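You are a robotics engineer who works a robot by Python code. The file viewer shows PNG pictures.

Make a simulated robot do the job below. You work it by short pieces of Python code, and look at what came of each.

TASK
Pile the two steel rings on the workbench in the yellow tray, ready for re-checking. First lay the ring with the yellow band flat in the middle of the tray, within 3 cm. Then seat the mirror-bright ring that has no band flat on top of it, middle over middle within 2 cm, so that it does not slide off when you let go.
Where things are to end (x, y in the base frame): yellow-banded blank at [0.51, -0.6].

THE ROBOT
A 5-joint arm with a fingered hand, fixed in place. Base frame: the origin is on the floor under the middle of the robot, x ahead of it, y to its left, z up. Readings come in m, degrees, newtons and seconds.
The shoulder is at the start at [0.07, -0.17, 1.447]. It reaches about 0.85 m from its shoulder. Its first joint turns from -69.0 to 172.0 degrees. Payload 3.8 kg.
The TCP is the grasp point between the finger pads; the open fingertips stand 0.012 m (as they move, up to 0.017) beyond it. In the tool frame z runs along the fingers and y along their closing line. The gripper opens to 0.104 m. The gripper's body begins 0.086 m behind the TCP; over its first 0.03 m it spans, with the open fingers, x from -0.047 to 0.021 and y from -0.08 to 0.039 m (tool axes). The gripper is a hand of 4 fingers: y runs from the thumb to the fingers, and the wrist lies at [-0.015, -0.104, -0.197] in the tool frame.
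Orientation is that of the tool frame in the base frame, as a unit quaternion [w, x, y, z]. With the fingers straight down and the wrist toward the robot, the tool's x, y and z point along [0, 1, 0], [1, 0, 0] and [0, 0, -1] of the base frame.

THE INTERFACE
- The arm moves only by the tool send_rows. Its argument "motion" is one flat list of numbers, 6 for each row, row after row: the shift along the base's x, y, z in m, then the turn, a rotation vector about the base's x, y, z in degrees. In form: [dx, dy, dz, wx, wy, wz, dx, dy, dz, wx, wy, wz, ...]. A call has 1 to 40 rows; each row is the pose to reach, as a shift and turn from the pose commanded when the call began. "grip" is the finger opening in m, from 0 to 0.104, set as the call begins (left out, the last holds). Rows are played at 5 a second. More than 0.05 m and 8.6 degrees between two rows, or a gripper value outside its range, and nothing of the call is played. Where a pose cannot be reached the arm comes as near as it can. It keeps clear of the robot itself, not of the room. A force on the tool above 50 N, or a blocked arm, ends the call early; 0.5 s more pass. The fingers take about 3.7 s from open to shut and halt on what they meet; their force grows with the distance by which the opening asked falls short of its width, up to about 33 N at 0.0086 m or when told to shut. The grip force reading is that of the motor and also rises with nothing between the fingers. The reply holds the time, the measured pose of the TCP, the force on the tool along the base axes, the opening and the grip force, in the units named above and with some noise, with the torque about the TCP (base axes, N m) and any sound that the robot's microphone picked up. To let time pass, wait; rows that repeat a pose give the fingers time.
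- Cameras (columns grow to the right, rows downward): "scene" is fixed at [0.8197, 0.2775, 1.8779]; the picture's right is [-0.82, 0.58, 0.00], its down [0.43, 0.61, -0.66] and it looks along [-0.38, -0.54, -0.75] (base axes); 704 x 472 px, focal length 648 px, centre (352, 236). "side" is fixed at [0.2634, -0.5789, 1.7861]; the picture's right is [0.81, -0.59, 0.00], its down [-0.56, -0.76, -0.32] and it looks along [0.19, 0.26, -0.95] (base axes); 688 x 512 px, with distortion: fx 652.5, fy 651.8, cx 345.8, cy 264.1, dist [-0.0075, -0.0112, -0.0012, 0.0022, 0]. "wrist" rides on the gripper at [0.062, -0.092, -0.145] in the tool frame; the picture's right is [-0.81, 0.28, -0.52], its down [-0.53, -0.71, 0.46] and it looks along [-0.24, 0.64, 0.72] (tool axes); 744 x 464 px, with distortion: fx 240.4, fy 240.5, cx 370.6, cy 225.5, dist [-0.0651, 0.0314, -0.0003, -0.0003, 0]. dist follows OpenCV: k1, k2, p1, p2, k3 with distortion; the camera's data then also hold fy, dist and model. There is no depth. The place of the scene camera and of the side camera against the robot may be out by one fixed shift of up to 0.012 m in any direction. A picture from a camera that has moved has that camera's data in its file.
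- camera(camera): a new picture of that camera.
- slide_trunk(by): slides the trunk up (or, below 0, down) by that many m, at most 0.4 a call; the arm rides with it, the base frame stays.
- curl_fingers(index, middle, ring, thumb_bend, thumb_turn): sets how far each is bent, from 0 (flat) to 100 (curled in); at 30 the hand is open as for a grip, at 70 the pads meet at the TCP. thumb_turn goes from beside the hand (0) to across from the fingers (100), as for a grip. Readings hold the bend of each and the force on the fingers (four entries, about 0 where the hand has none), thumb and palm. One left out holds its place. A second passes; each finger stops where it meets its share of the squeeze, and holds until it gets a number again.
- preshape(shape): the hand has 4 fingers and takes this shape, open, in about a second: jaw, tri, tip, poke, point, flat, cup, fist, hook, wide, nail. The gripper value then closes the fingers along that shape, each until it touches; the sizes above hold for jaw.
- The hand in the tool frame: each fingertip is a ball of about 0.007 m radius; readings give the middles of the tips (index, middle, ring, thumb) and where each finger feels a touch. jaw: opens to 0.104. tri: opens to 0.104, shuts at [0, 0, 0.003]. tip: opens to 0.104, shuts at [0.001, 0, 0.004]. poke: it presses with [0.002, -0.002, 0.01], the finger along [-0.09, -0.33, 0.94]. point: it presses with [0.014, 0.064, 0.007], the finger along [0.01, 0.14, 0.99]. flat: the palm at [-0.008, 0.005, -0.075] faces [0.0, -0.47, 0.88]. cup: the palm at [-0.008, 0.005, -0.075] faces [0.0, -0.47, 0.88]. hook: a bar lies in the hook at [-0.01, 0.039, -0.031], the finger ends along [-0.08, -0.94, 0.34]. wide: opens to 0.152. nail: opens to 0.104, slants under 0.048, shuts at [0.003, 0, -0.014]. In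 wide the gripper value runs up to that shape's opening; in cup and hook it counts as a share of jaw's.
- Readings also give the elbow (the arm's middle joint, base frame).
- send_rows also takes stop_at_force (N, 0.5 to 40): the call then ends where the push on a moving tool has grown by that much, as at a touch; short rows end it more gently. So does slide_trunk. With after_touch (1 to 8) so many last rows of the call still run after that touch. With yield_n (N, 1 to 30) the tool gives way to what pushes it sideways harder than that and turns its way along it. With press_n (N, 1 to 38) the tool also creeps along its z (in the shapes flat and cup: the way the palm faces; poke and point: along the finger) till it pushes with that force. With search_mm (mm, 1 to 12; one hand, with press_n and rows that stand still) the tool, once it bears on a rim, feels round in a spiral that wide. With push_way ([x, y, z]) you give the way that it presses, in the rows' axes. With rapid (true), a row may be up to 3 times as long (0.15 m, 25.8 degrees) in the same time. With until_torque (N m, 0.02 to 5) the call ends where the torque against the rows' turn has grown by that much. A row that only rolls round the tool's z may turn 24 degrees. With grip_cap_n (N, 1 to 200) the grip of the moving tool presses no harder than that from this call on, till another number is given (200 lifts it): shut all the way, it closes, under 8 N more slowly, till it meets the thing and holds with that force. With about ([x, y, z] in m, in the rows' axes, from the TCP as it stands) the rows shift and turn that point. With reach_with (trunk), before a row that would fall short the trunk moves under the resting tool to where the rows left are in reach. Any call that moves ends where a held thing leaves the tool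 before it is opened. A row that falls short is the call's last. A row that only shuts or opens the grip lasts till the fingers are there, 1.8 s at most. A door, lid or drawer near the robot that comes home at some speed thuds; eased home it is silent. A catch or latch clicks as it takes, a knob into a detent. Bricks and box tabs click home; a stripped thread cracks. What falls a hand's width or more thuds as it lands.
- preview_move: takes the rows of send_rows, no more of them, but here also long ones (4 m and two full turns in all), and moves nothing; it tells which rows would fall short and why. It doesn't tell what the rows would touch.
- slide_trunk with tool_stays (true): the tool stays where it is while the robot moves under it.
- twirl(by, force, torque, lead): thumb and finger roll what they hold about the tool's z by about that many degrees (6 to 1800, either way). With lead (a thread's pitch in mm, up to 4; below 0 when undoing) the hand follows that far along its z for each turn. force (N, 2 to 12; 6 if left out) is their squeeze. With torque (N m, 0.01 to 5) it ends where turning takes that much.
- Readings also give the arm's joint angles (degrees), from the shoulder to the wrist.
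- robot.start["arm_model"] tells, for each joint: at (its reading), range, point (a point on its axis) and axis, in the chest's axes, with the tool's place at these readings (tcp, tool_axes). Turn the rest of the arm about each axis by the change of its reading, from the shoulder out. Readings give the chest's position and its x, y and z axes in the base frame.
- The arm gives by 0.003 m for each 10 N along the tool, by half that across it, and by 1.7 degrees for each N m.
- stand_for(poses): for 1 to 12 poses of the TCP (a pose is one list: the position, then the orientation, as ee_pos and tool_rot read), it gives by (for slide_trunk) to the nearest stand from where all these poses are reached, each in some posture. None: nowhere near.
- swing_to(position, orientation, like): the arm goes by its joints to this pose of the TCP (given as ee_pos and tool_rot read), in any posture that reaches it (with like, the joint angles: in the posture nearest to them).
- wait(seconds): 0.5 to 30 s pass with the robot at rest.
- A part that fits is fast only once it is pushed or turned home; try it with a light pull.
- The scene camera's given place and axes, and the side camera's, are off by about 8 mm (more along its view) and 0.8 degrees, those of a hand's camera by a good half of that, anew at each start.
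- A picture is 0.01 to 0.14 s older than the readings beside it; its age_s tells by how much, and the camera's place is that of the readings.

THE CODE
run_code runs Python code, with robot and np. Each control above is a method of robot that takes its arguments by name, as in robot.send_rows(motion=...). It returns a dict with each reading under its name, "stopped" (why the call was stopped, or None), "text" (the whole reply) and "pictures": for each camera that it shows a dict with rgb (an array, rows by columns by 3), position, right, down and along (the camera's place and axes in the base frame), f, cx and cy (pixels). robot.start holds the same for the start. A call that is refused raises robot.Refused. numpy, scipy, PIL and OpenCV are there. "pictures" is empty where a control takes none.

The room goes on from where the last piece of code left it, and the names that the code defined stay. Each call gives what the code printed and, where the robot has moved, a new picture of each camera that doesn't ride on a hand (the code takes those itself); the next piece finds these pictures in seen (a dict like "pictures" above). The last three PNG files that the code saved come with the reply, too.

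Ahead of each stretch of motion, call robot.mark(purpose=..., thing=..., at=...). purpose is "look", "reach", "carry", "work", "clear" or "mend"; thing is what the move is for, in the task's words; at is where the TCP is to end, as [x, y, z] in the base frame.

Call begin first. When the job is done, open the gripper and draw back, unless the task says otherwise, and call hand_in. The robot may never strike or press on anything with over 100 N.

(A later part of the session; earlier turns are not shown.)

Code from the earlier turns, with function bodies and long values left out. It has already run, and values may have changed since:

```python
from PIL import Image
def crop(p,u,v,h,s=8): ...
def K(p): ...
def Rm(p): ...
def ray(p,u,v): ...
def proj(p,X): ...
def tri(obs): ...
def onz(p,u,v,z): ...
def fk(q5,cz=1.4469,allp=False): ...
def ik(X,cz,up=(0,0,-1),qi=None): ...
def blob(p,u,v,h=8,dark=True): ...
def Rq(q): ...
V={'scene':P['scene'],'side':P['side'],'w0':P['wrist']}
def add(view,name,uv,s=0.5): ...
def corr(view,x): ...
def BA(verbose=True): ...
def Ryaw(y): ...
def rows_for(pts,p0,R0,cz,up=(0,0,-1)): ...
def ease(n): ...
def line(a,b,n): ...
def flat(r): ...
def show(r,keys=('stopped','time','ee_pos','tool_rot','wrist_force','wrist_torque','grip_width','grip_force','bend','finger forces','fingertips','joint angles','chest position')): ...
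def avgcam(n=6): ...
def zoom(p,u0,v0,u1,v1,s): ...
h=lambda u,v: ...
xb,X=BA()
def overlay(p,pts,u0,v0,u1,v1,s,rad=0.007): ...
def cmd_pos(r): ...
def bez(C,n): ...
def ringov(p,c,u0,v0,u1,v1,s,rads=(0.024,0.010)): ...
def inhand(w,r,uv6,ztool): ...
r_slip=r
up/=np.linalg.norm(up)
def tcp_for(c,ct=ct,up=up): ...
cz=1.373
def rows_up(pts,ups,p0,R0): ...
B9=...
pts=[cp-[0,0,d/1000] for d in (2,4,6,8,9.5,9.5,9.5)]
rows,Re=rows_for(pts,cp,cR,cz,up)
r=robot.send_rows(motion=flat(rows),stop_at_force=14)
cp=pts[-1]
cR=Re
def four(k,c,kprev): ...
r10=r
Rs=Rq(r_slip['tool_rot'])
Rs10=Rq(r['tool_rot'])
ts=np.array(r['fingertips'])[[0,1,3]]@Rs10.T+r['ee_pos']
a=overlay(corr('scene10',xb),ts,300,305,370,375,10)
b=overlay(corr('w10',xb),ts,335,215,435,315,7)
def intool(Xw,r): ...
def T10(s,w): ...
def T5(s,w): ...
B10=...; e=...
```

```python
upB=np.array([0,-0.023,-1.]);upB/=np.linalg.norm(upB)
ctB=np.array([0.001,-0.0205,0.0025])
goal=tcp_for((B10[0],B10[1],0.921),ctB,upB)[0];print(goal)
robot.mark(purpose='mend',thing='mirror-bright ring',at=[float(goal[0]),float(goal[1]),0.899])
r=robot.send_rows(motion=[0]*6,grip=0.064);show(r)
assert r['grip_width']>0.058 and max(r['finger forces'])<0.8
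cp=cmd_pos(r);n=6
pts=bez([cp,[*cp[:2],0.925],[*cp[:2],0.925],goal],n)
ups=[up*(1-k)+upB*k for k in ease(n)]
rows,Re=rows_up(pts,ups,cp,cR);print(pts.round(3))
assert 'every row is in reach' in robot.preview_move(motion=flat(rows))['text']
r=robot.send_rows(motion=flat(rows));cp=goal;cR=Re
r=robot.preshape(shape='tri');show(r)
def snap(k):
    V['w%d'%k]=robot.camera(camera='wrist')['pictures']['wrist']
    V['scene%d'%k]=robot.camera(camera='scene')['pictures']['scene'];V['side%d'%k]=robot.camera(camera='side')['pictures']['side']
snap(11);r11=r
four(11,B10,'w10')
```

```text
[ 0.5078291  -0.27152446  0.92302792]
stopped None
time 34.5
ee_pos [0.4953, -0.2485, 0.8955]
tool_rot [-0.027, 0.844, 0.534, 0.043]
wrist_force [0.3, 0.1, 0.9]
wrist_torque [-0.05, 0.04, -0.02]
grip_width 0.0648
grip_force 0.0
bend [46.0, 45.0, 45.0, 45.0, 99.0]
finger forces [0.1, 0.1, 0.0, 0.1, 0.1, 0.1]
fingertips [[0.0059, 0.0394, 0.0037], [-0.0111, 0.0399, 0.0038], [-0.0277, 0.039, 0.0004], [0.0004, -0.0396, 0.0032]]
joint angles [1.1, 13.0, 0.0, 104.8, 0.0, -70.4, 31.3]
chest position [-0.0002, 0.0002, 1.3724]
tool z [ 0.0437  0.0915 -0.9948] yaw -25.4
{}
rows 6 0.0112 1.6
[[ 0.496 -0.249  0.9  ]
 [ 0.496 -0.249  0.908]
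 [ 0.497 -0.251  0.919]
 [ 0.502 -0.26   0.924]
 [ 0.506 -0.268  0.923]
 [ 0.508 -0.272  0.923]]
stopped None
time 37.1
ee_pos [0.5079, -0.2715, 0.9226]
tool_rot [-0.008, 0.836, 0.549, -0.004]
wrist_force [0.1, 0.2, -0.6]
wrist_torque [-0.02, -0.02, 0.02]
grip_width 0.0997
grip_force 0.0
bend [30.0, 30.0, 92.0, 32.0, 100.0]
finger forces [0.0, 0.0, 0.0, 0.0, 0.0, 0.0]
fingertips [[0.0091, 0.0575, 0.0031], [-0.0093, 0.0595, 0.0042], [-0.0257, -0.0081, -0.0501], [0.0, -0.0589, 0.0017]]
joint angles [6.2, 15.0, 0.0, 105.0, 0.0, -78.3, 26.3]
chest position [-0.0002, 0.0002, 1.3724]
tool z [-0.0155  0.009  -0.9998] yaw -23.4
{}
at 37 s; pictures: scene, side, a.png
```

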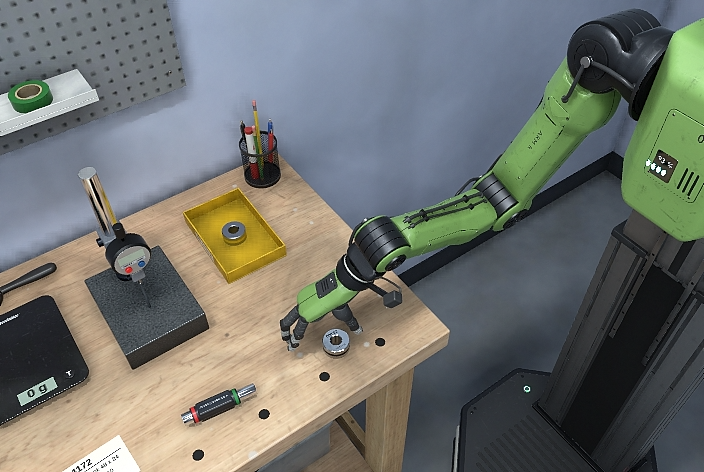

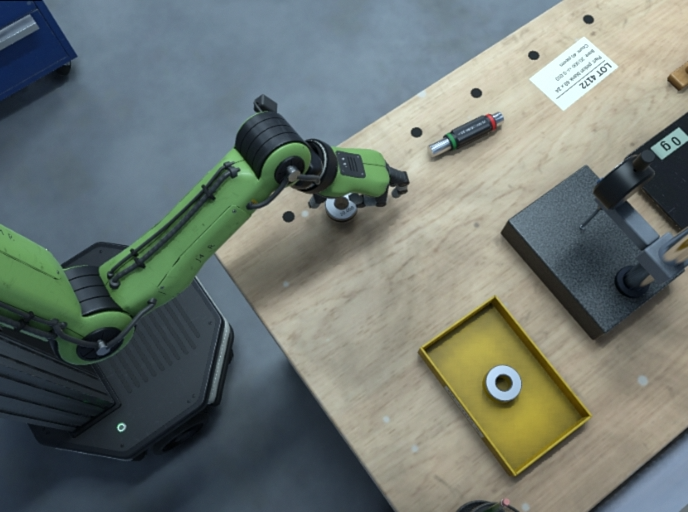

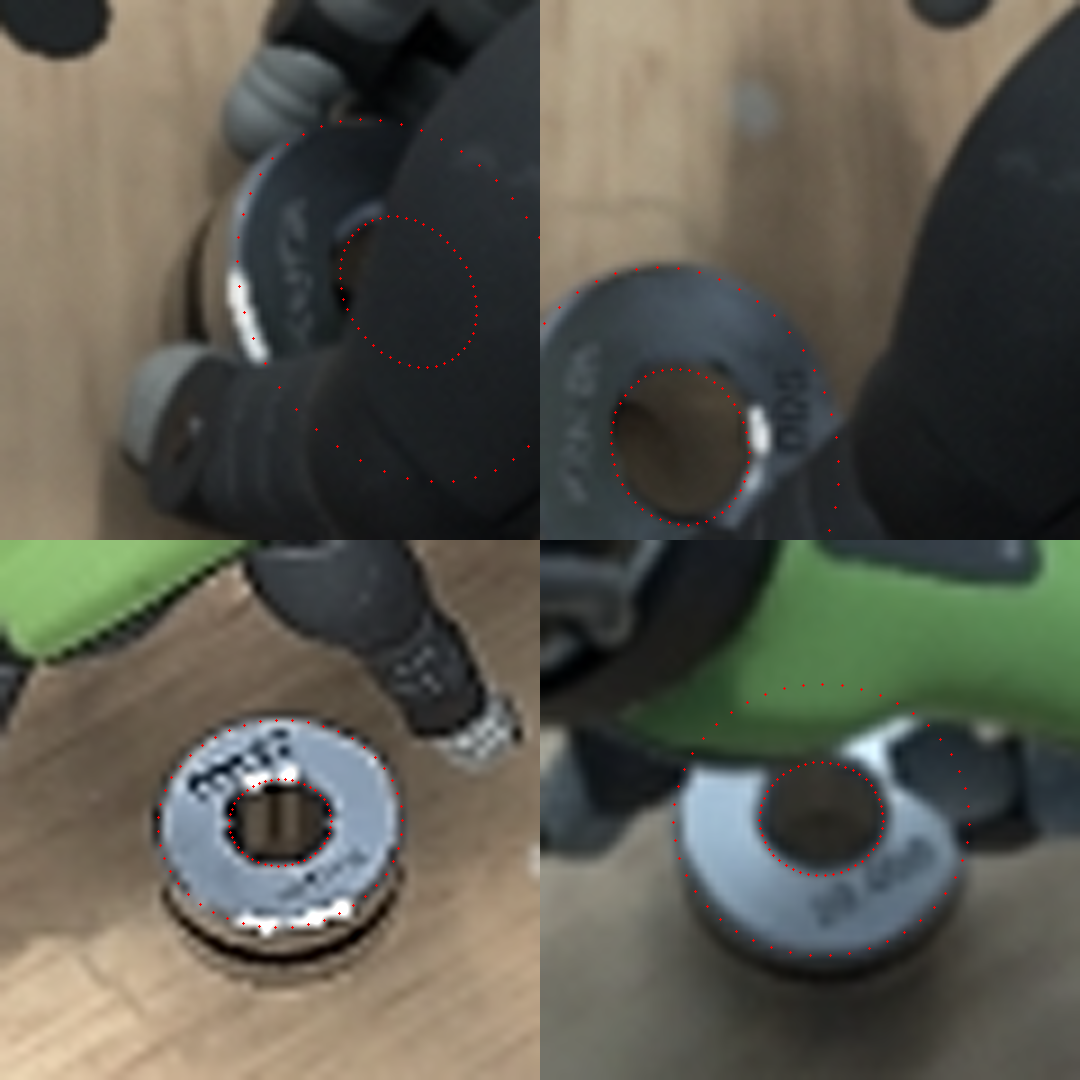

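```python
goal=cp-[0,0,0.005]
rows,Re=rows_for(line(cp,goal,15),cp,cR,cz,upB)
r=robot.send_rows(motion=flat(rows),grip=0.023);show(r);cp=goal;cR=Re
snap(12);r12=r
tp=np.array(r['fingertips'])@Rq(r['tool_rot']).T+r['ee_pos'];print(tp.round(4),B10,intool(B10,r))
four(12,B10,'w11')
Image.fromarray(np.hstack([overlay(corr('scene12',xb),tp[[0,1,3]],295,300,365,370,10),overlay(corr('w12',xb),tp[[0,1,3]],325,215,425,315,7)])).save('b.png')
```

```text
rows 15 max step 0.0005 0.02 end yaw -23.2 q [  5.8  14.9 104.2 -77.4  26.1]
stopped None
time 41.6
ee_pos [0.5083, -0.2727, 0.918]
tool_rot [-0.009, 0.836, 0.549, -0.004]
wrist_force [0.3, 0.4, -0.2]
wrist_torque [-0.02, 0.0, 0.01]
grip_width 0.023
grip_force 0.0
bend [61.0, 62.0, 95.0, 61.0, 100.0]
finger forces [0.0, 0.0, 0.1, 0.0, 0.1, 0.0]
fingertips [[0.0087, 0.0192, 0.004], [-0.0088, 0.0171, 0.0041], [-0.0251, -0.0075, -0.0543], [0.0002, -0.0192, 0.0028]]
joint angles [5.8, 14.9, 0.0, 104.4, 0.0, -77.5, 26.3]
chest position [-0.0002, 0.0002, 1.3724]
tool z [-0.0166  0.0107 -0.9998] yaw -23.4
{}
[[ 0.5293 -0.2723  0.9137]
 [ 0.5204 -0.2875  0.9135]
 [ 0.4923 -0.2933  0.9724]
 [ 0.4907 -0.2649  0.9156]] [ 0.48937637 -0.26242035  0.9021285 ] [ 0.0019 -0.0211  0.0163]
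at 42 s; pictures: scene, side, a.png, b.png
```

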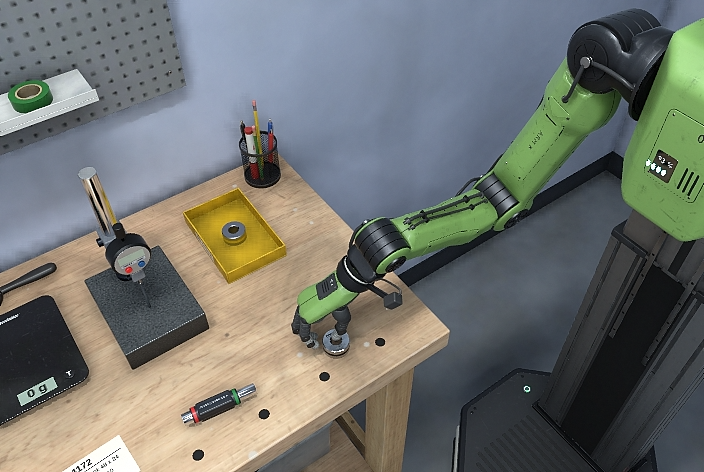

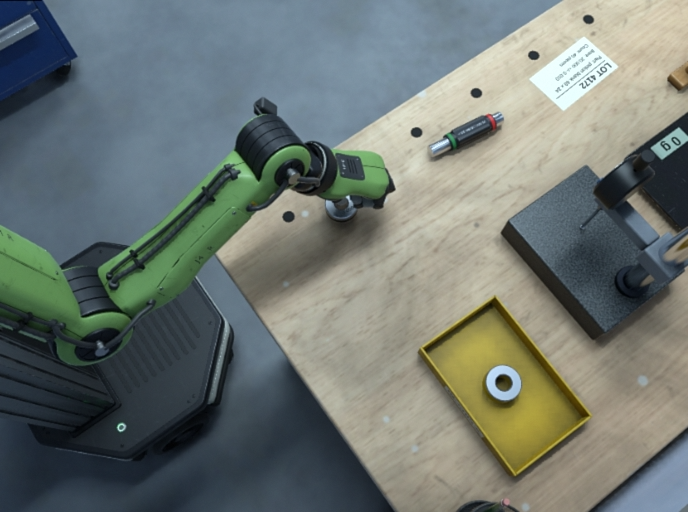

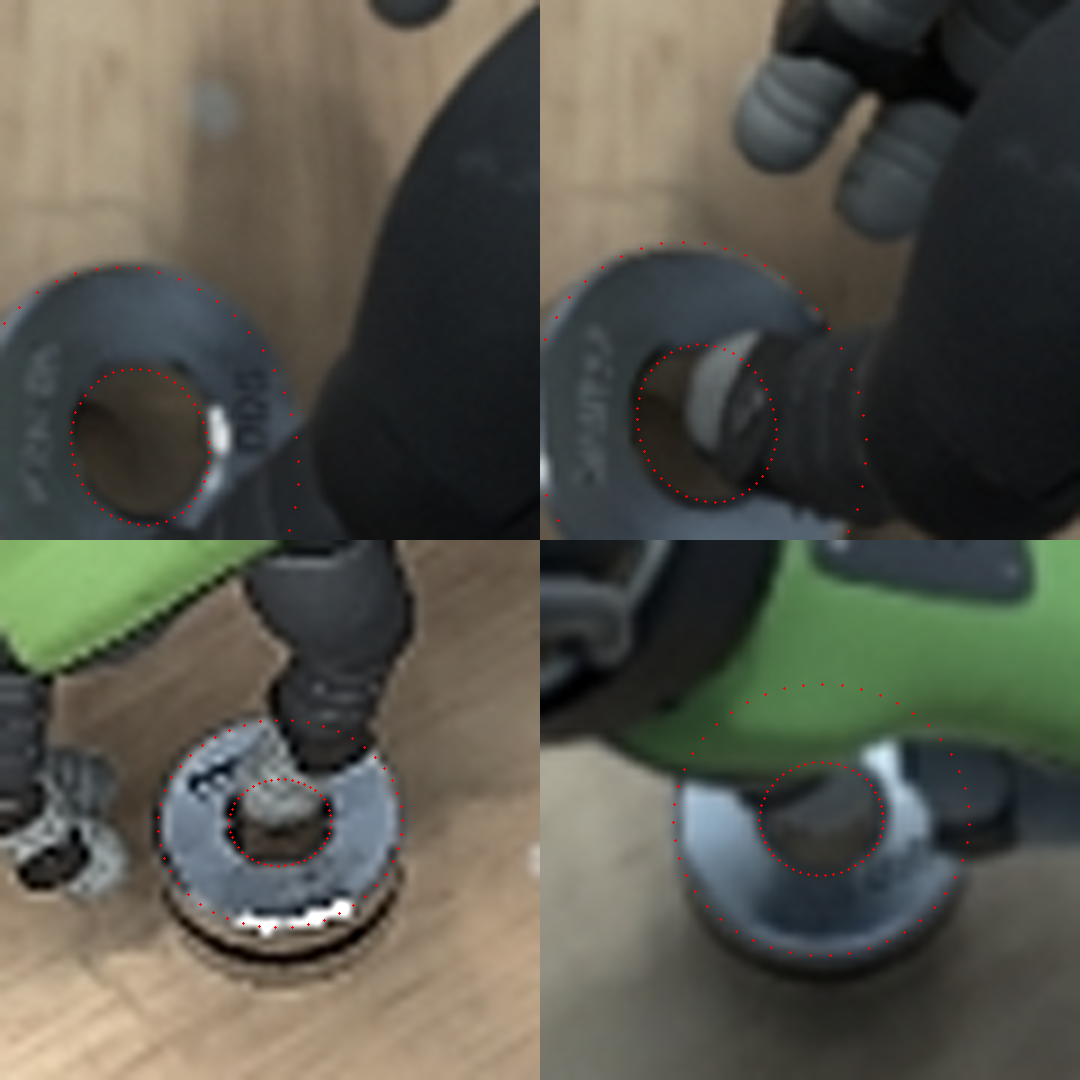

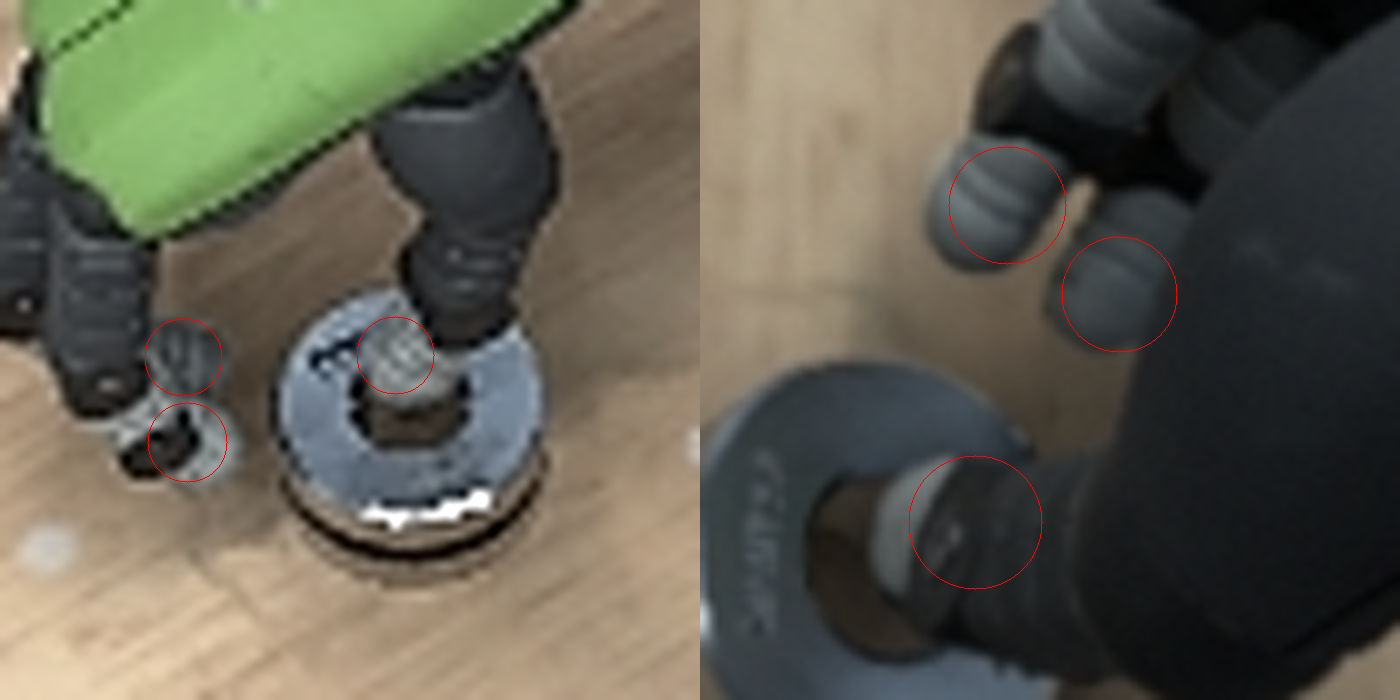

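```python
pts=[cp-[0,0,d/1000] for d in (3,6,9,12,14,16,17.5,19,20,21,22)]
rows,Re=rows_for(pts,cp,cR,cz,upB)
r=robot.send_rows(motion=flat(rows),stop_at_force=5);show(r)
snap(13);r13=r
tp=np.array(r['fingertips'])@Rq(r['tool_rot']).T+r['ee_pos'];print(tp.round(4),B10,intool(B10,r))
four(13,B10,'w12')
```

```text
rows 11 max step 0.003 0.14 end yaw -22.2 q [  5.   14.4 100.7 -72.9  25.2]
stopped None
time 44.3
ee_pos [0.5088, -0.2712, 0.8962]
tool_rot [-0.011, 0.831, 0.556, -0.006]
wrist_force [0.4, -0.1, 1.0]
wrist_torque [0.02, 0.03, 0.01]
grip_width 0.0218
grip_force 0.1
bend [61.0, 62.0, 95.0, 62.0, 100.0]
finger forces [0.0, 0.0, 0.1, 0.1, 2.1, 0.0]
fingertips [[0.0087, 0.0192, 0.004], [-0.0088, 0.0171, 0.0041], [-0.0251, -0.0075, -0.0543], [0.0002, -0.0192, 0.0028]]
joint angles [5.2, 14.4, 0.0, 100.7, 0.0, -73.2, 25.4]
chest position [-0.0001, 0.0001, 1.3724]
tool z [-0.0222  0.0116 -0.9997] yaw -22.4
{'touch': [None, None, None, [-0.0013, -0.0281, -0.0051]]}
[[ 0.5298 -0.2704  0.8917]
 [ 0.5212 -0.2858  0.8917]
 [ 0.4935 -0.2922  0.9506]
 [ 0.4911 -0.2637  0.8939]] [ 0.48937637 -0.26242035  0.9021285 ] [ 0.0007 -0.0214 -0.0054]
at 44 s; pictures: scene, side, a.png
```

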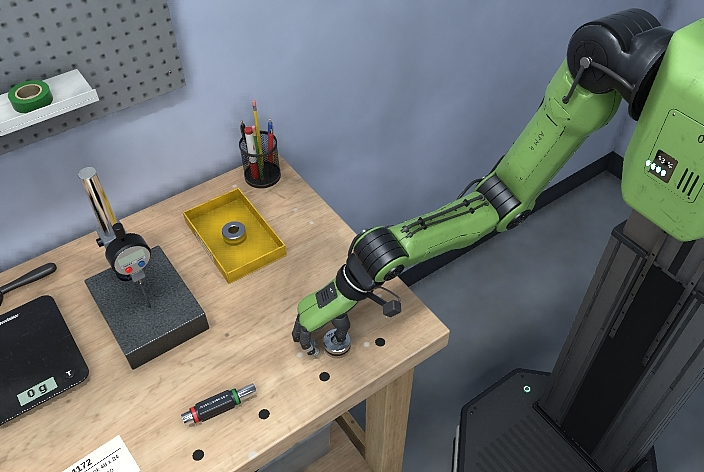

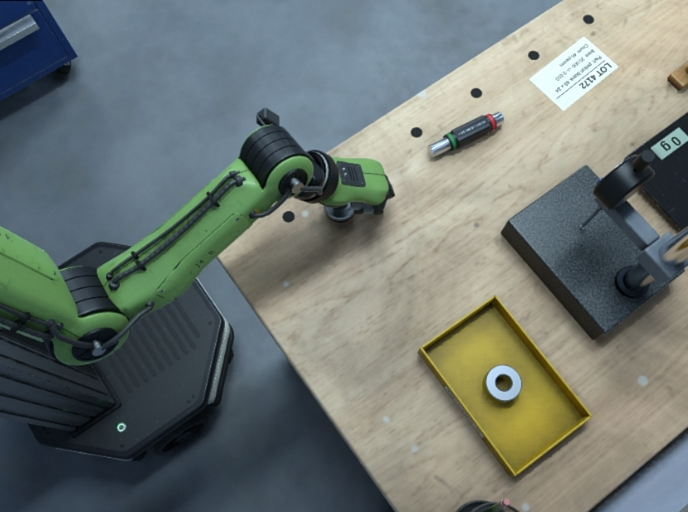

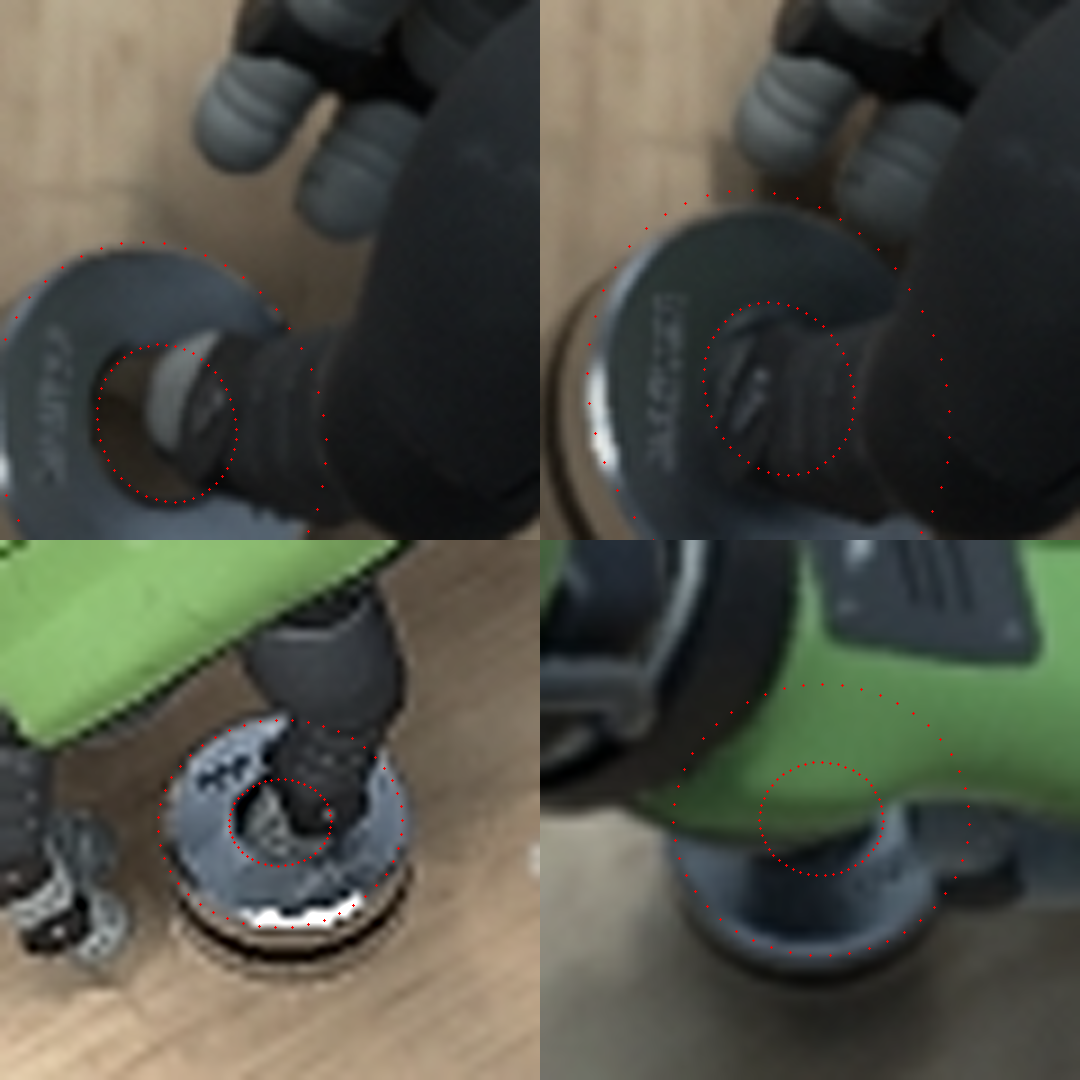

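```python
cp=pts[-1];cR=Re
r=robot.send_rows(motion=[0]*6,grip=0.0,grip_cap_n=28);print(r['text'])
snap(14);r14=r
four(14,B10,'w13')
```

```text
time: 46.0
ee_pos: [0.5085, -0.2716, 0.8963]
tool_rot: [-0.01, 0.831, 0.556, -0.006]
wrist_force: [-0.5, 0.3, -0.2]
mean force: [0.05, 0.0, 0.13]
wrist_torque: [0.0, -0.01, 0.02]
grip_width: 0.0044
grip_force: 19.8
shape: tri
bend: [70.0, 71.0, 98.0, 63.0, 100.0]
finger forces: [11.9, 10.1, 0.0, 0.0, 22.1, 0.1]
fingertips: [[0.0102, 0.0062, 0.0041], [-0.0113, 0.0063, 0.0027], [-0.0247, -0.0073, -0.06], [0.0001, -0.0157, 0.0029]]
touch: [[0.0087, 0.0023, 0.0044], [-0.0088, 0.0022, 0.0031], -, [0.0002, -0.0107, 0.0025]]
joint angles: [5.1, 14.4, 0.0, 100.8, 0.0, -73.0, 25.5]
elbow: [0.1296, -0.2564, 1.0501]
joints allow a turn about the tool's z of: [0.0, 0.0]
trunk travel left (down, up): [-0.825, 0.115]
chest position: [-0.0003, 0.0002, 1.3724]
chest axes: [[1.0, 0.0, 0.0001], [0.0, 1.0, 0.0002], [-0.0001, -0.0002, 1.0]]
at 46 s; pictures: scene, side, a.png
```

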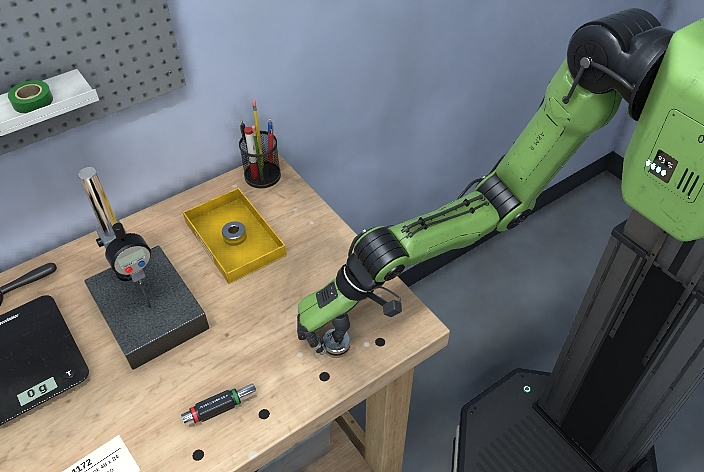

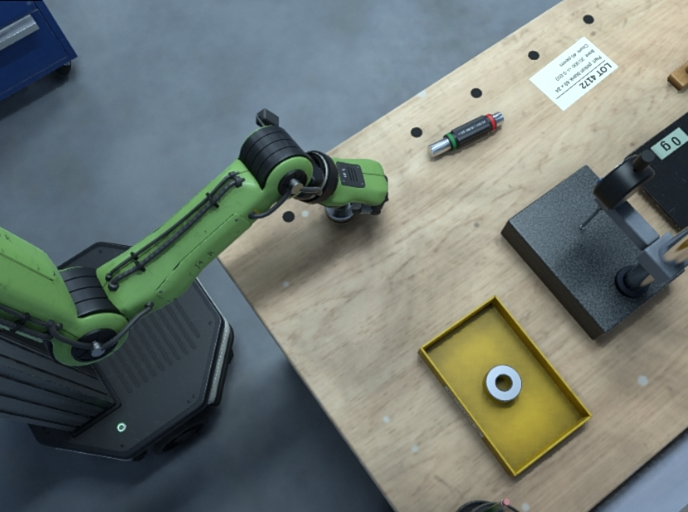

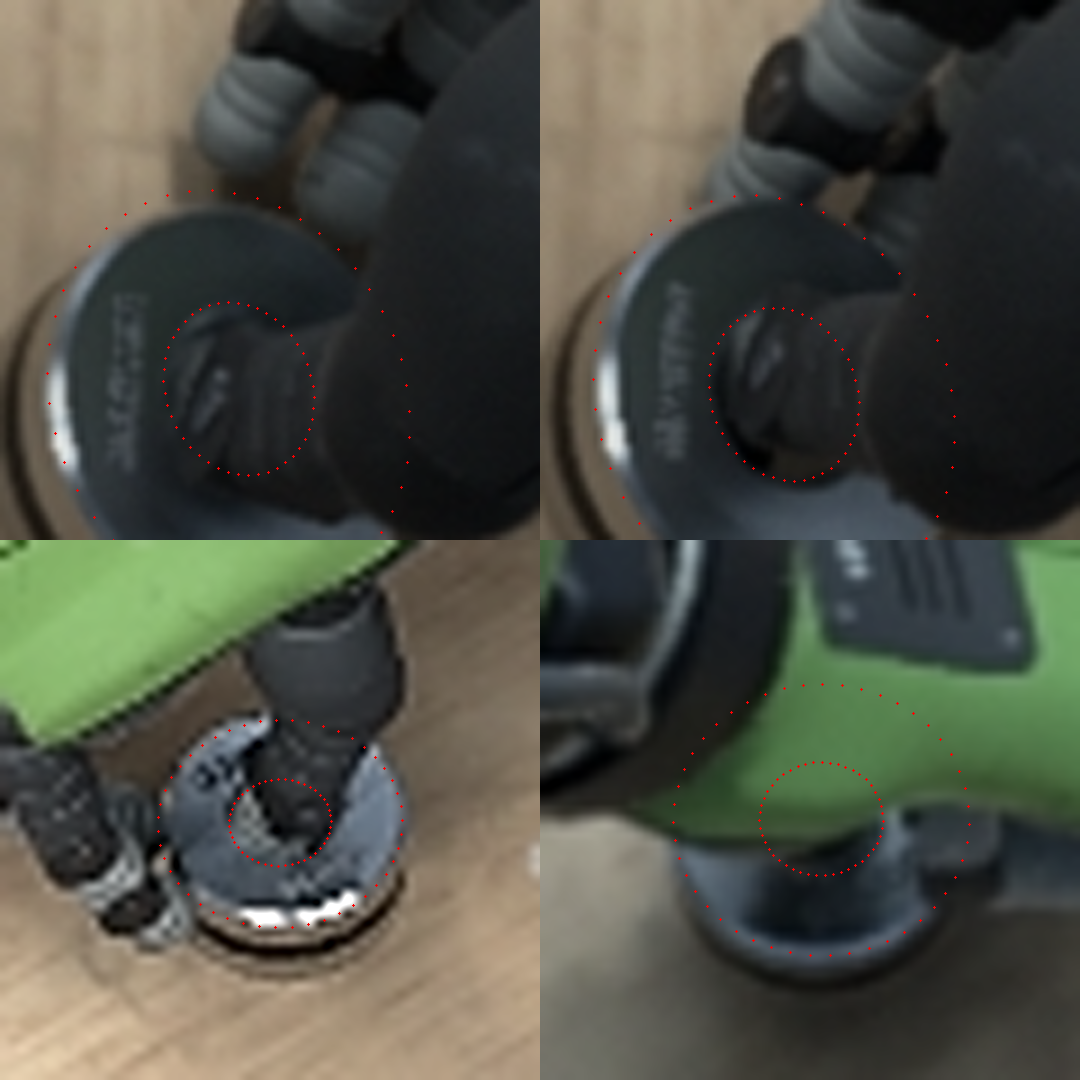

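```python
robot.mark(purpose='carry',thing='mirror-bright ring',at=[0.514,-0.621,0.924])
pts=[cp+[0,0,d/1000] for d in (0.5,1.5,3,4.5,6,6,6)]
rows,Re=rows_for(pts,cp,cR,cz,upB)
r=robot.send_rows(motion=flat(rows));print(r['text']);cp=pts[-1];cR=Re
snap(15);r15=r
cT=Rq(r14['tool_rot']).T@(B10-r14['ee_pos']);print(cT)
cnow=Rq(r['tool_rot'])@cT+r['ee_pos']
four(15,cnow,'w14')
Image.fromarray(np.hstack([zoom(V['w14'],315,225,405,345,7),zoom(V['w15'],315,225,405,345,7)])).save('b.png')
```

```text
rows 7 max step 0.0015 0.07 end yaw -22.5 q [  5.2  14.6 101.7 -74.1  25.5]
time: 47.9
ee_pos: [0.5094, -0.2717, 0.901]
tool_rot: [-0.009, 0.831, 0.556, -0.006]
wrist_force: [-0.3, 0.2, -2.7]
mean force: [-0.15, -0.1, -2.84]
wrist_torque: [-0.02, -0.01, 0.03]
grip_width: 0.0037
grip_force: 27.8
shape: tri
bend: [69.0, 71.0, 100.0, 64.0, 100.0]
finger forces: [14.1, 11.8, 0.0, 0.0, 25.6, 0.1]
fingertips: [[0.0098, 0.0061, 0.0053], [-0.0122, 0.0055, 0.003], [-0.0249, -0.0038, -0.0658], [0.0002, -0.0149, 0.0017]]
touch: [[0.0078, 0.0023, 0.0041], [-0.0103, 0.0011, 0.0024], -, [-0.0004, -0.0101, 0.0021]]
joint angles: [5.2, 14.5, 0.0, 101.6, 0.0, -73.9, 25.5]
elbow: [0.1276, -0.2529, 1.0466]
joints allow a turn about the tool's z of: [0.0, 0.0]
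trunk travel left (down, up): [-0.825, 0.115]
chest position: [0.0003, 0.0, 1.3723]
chest axes: [[1.0, 0.0, -0.0004], [0.0, 1.0, 0.0003], [0.0004, -0.0003, 1.0]]
[ 0.00119519 -0.02130939 -0.00533216]
at 48 s; pictures: scene, side, a.png, b.png
```

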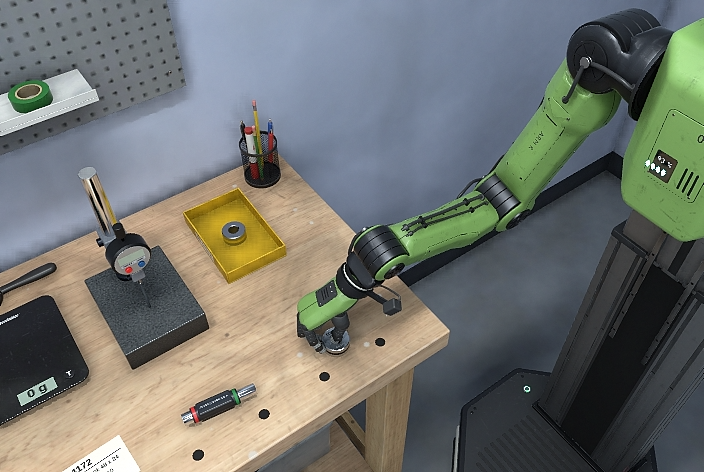

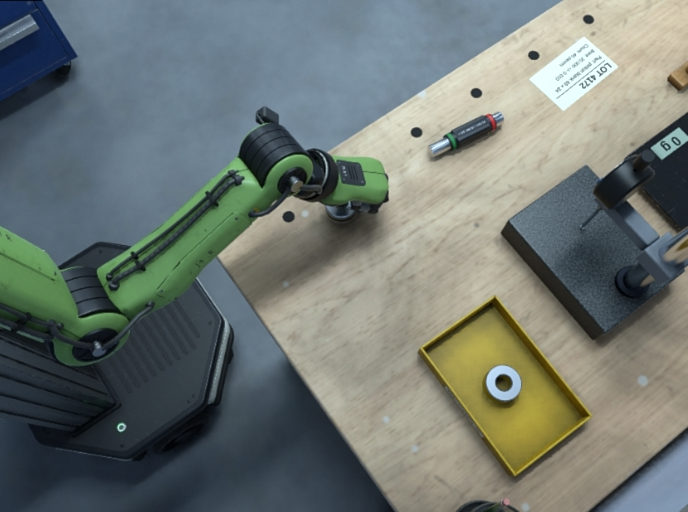

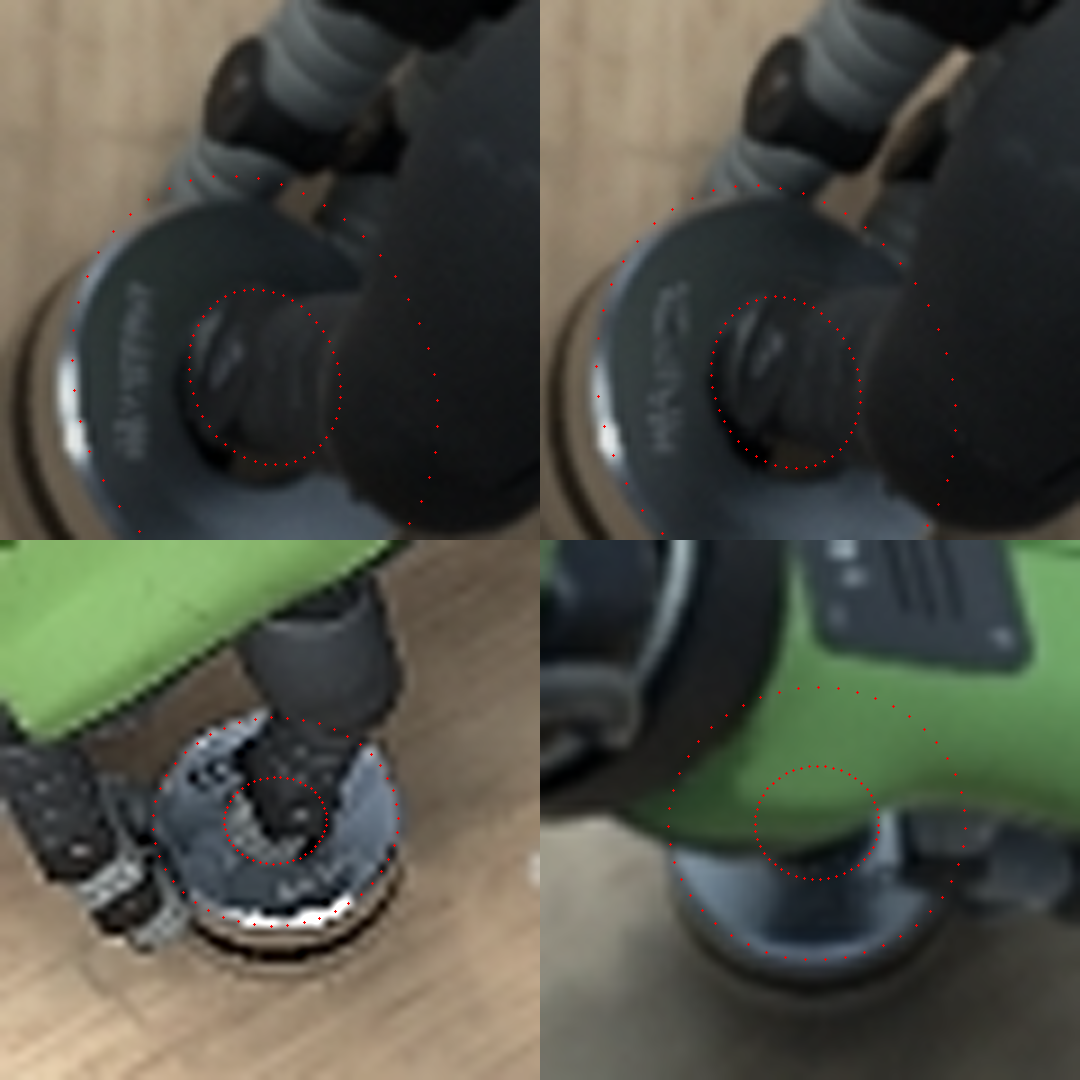

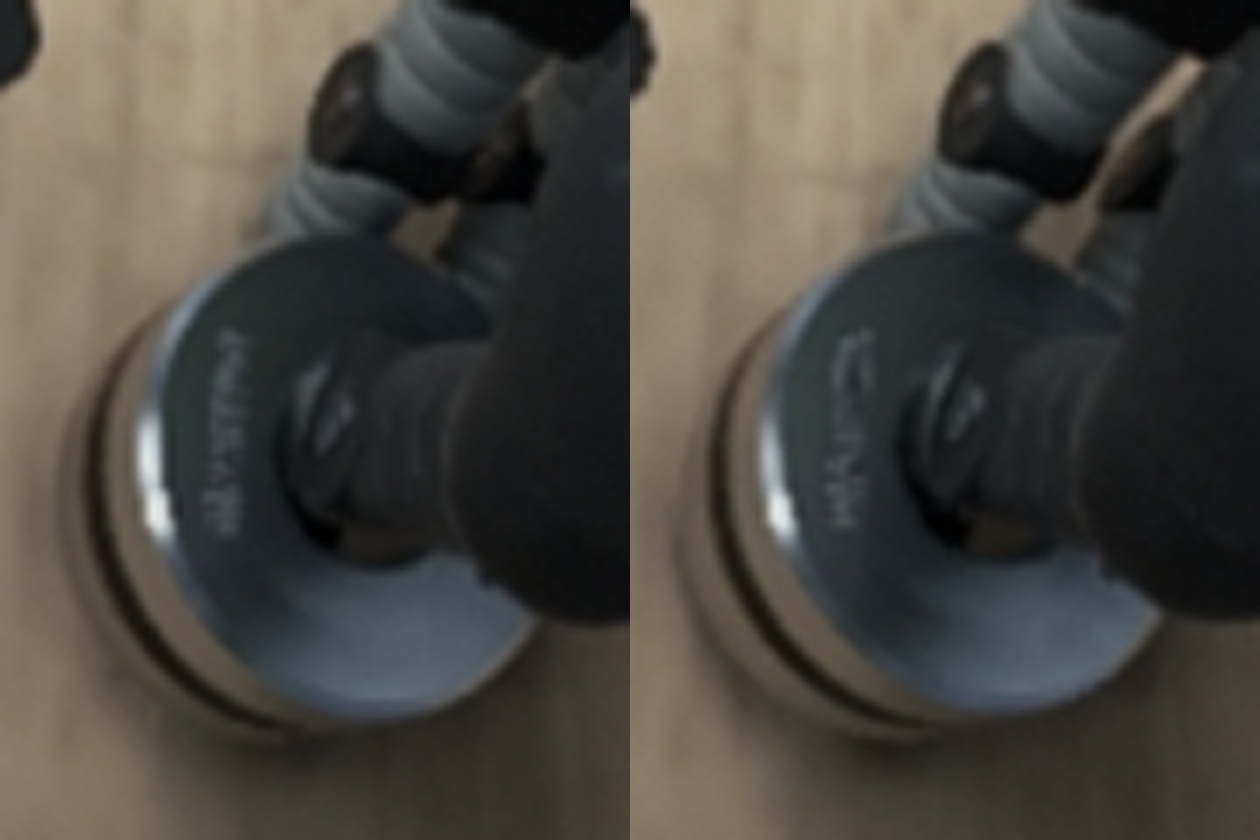

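```python
goal=np.array([0.511,-0.42,0.908])
pts=line(cp,goal,10)
rows,Re=rows_for(pts,cp,cR,cz,upB)
assert 'every row is in reach' in robot.preview_move(motion=flat(rows))['text']
r=robot.send_rows(motion=flat(rows));show(r);cp=goal;cR=Re
snap(16);r16=r
cnow=Rq(r['tool_rot'])@cT+r['ee_pos']
four(16,cnow,'w16')
Image.fromarray(np.hstack([zoom(V['w15'],315,225,405,345,7),zoom(V['w16'],315,225,405,345,7)])).save('b.png')
```

```text
rows 10 max step 0.0209 4.44 end yaw -53.6 q [ 10.9  28.5  88.6 -77.8  53.5]
stopped None
time 51.1
ee_pos [0.5107, -0.4193, 0.9083]
tool_rot [-0.011, 0.95, 0.312, -0.002]
wrist_force [-0.1, -0.4, -3.0]
wrist_torque [-0.01, -0.08, 0.0]
grip_width 0.0028
grip_force 28.0
bend [71.0, 68.0, 100.0, 64.0, 100.0]
finger forces [13.2, 15.5, 0.0, 0.0, 28.3, 0.0]
fingertips [[0.0084, 0.0024, 0.0025], [-0.0088, 0.0093, 0.0044], [-0.0249, -0.0038, -0.0658], [-0.0082, -0.0138, 0.0011]]
joint angles [10.8, 28.5, 0.0, 89.0, 0.0, -78.0, 53.7]
chest position [0.0002, -0.0002, 1.3724]
tool z [-0.0107  0.0197 -0.9997] yaw -53.6
{'touch': [[0.0067, -0.001, 0.0028], [-0.0091, 0.0055, 0.0045], None, [-0.0059, -0.0101, 0.0002]]}
at 51 s; pictures: scene, side, a.png, b.png
```

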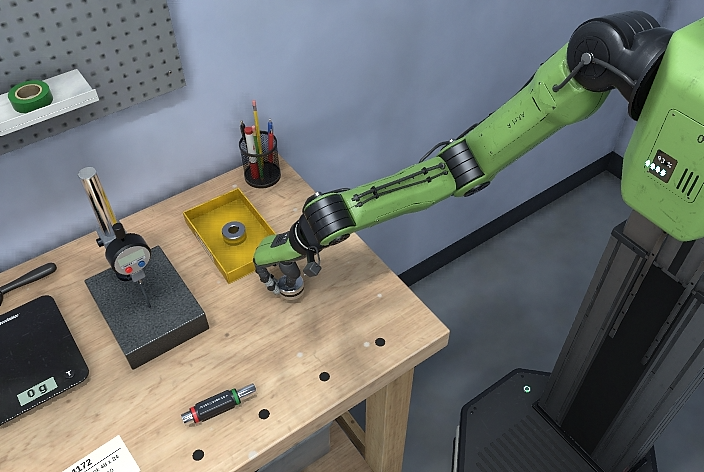

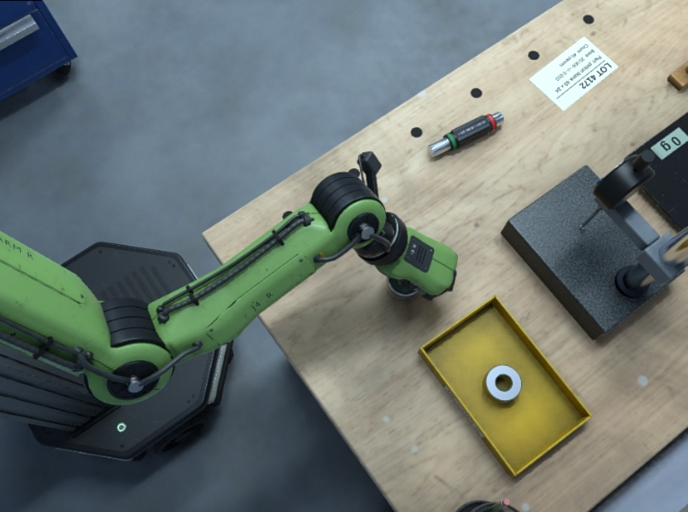

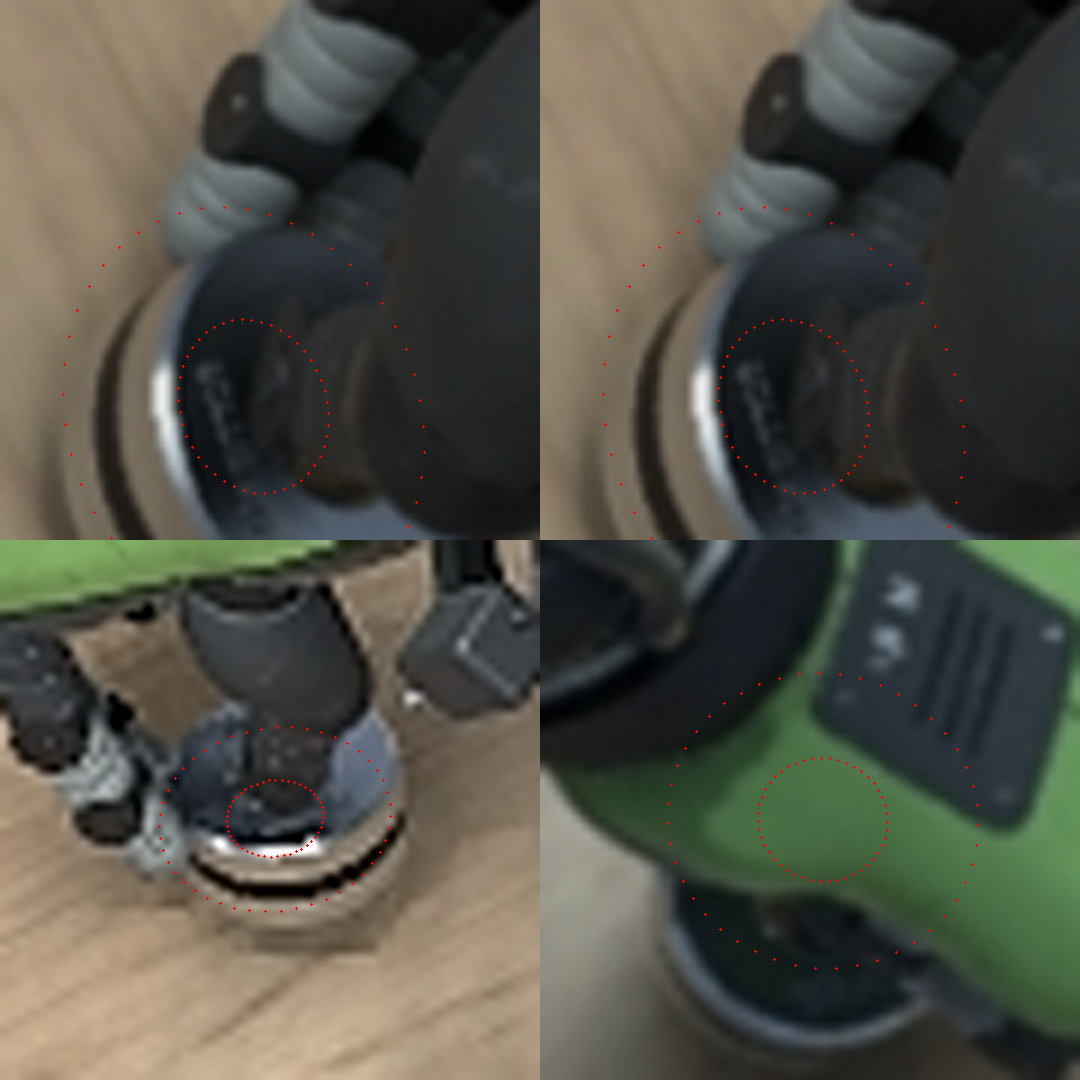

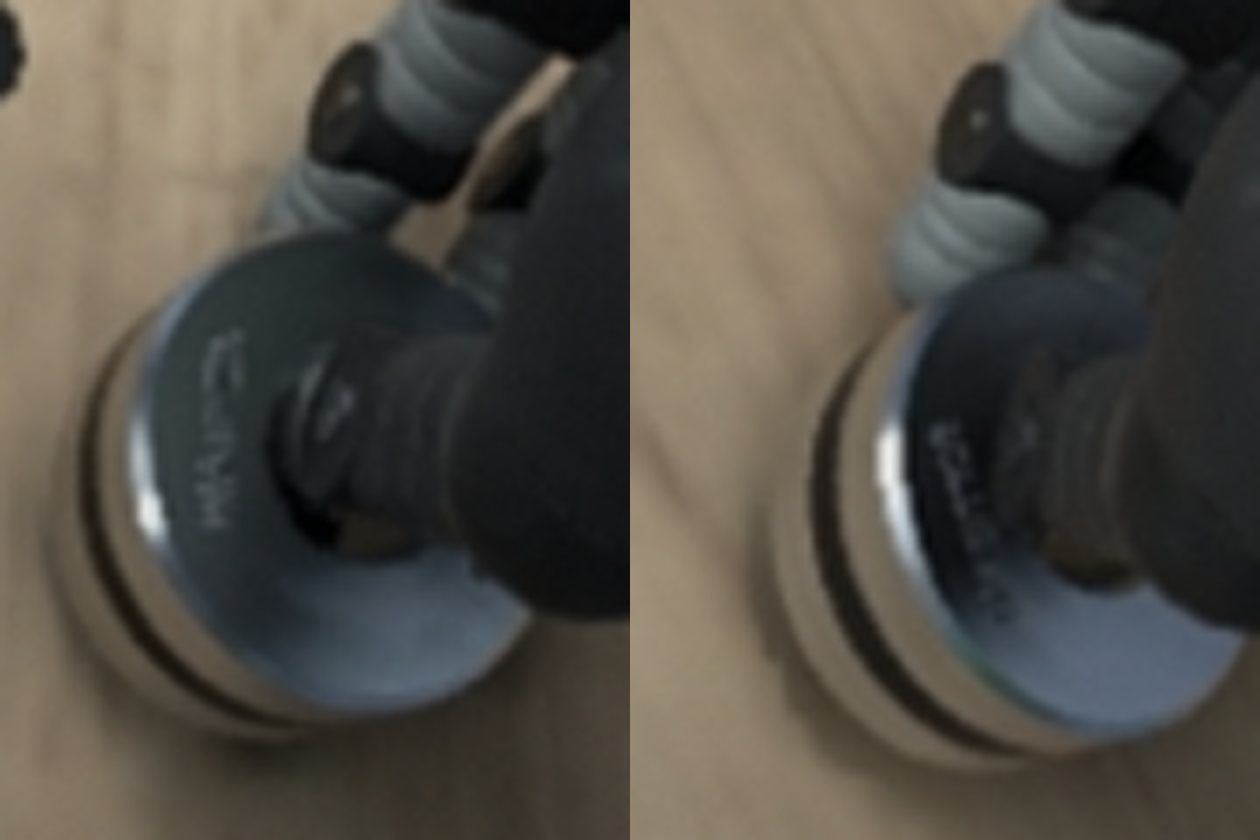

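```python
snap(17)
Image.fromarray(np.hstack([zoom(V['w16'],315,225,405,345,7),zoom(V['w17'],315,225,405,345,7)])).save('b.png')
def avgimg(c,n=8):
    ps=[robot.camera(camera=c)['pictures'][c] for _ in range(n)];p=dict(ps[0]);p['rgb']=np.mean([q['rgb'] for q in ps],0).astype(np.uint8);return p
V['w17']=avgimg('wrist');V['scene17']=avgimg('scene');V['side17']=avgimg('side')
g=lambda im:(255*(im/255.)**0.65).astype(np.uint8)
Image.fromarray(g(zoom(V['w17'],325,245,420,345,11))).save('a.png')
Image.fromarray(np.hstack([g(zoom(V['scene17'],266,258,316,308,14)),g(zoom(V['side17'],378,258,428,308,14))])).save('c.png')
```

```text
at 51 s; pictures: b.png, a.png, c.png
```

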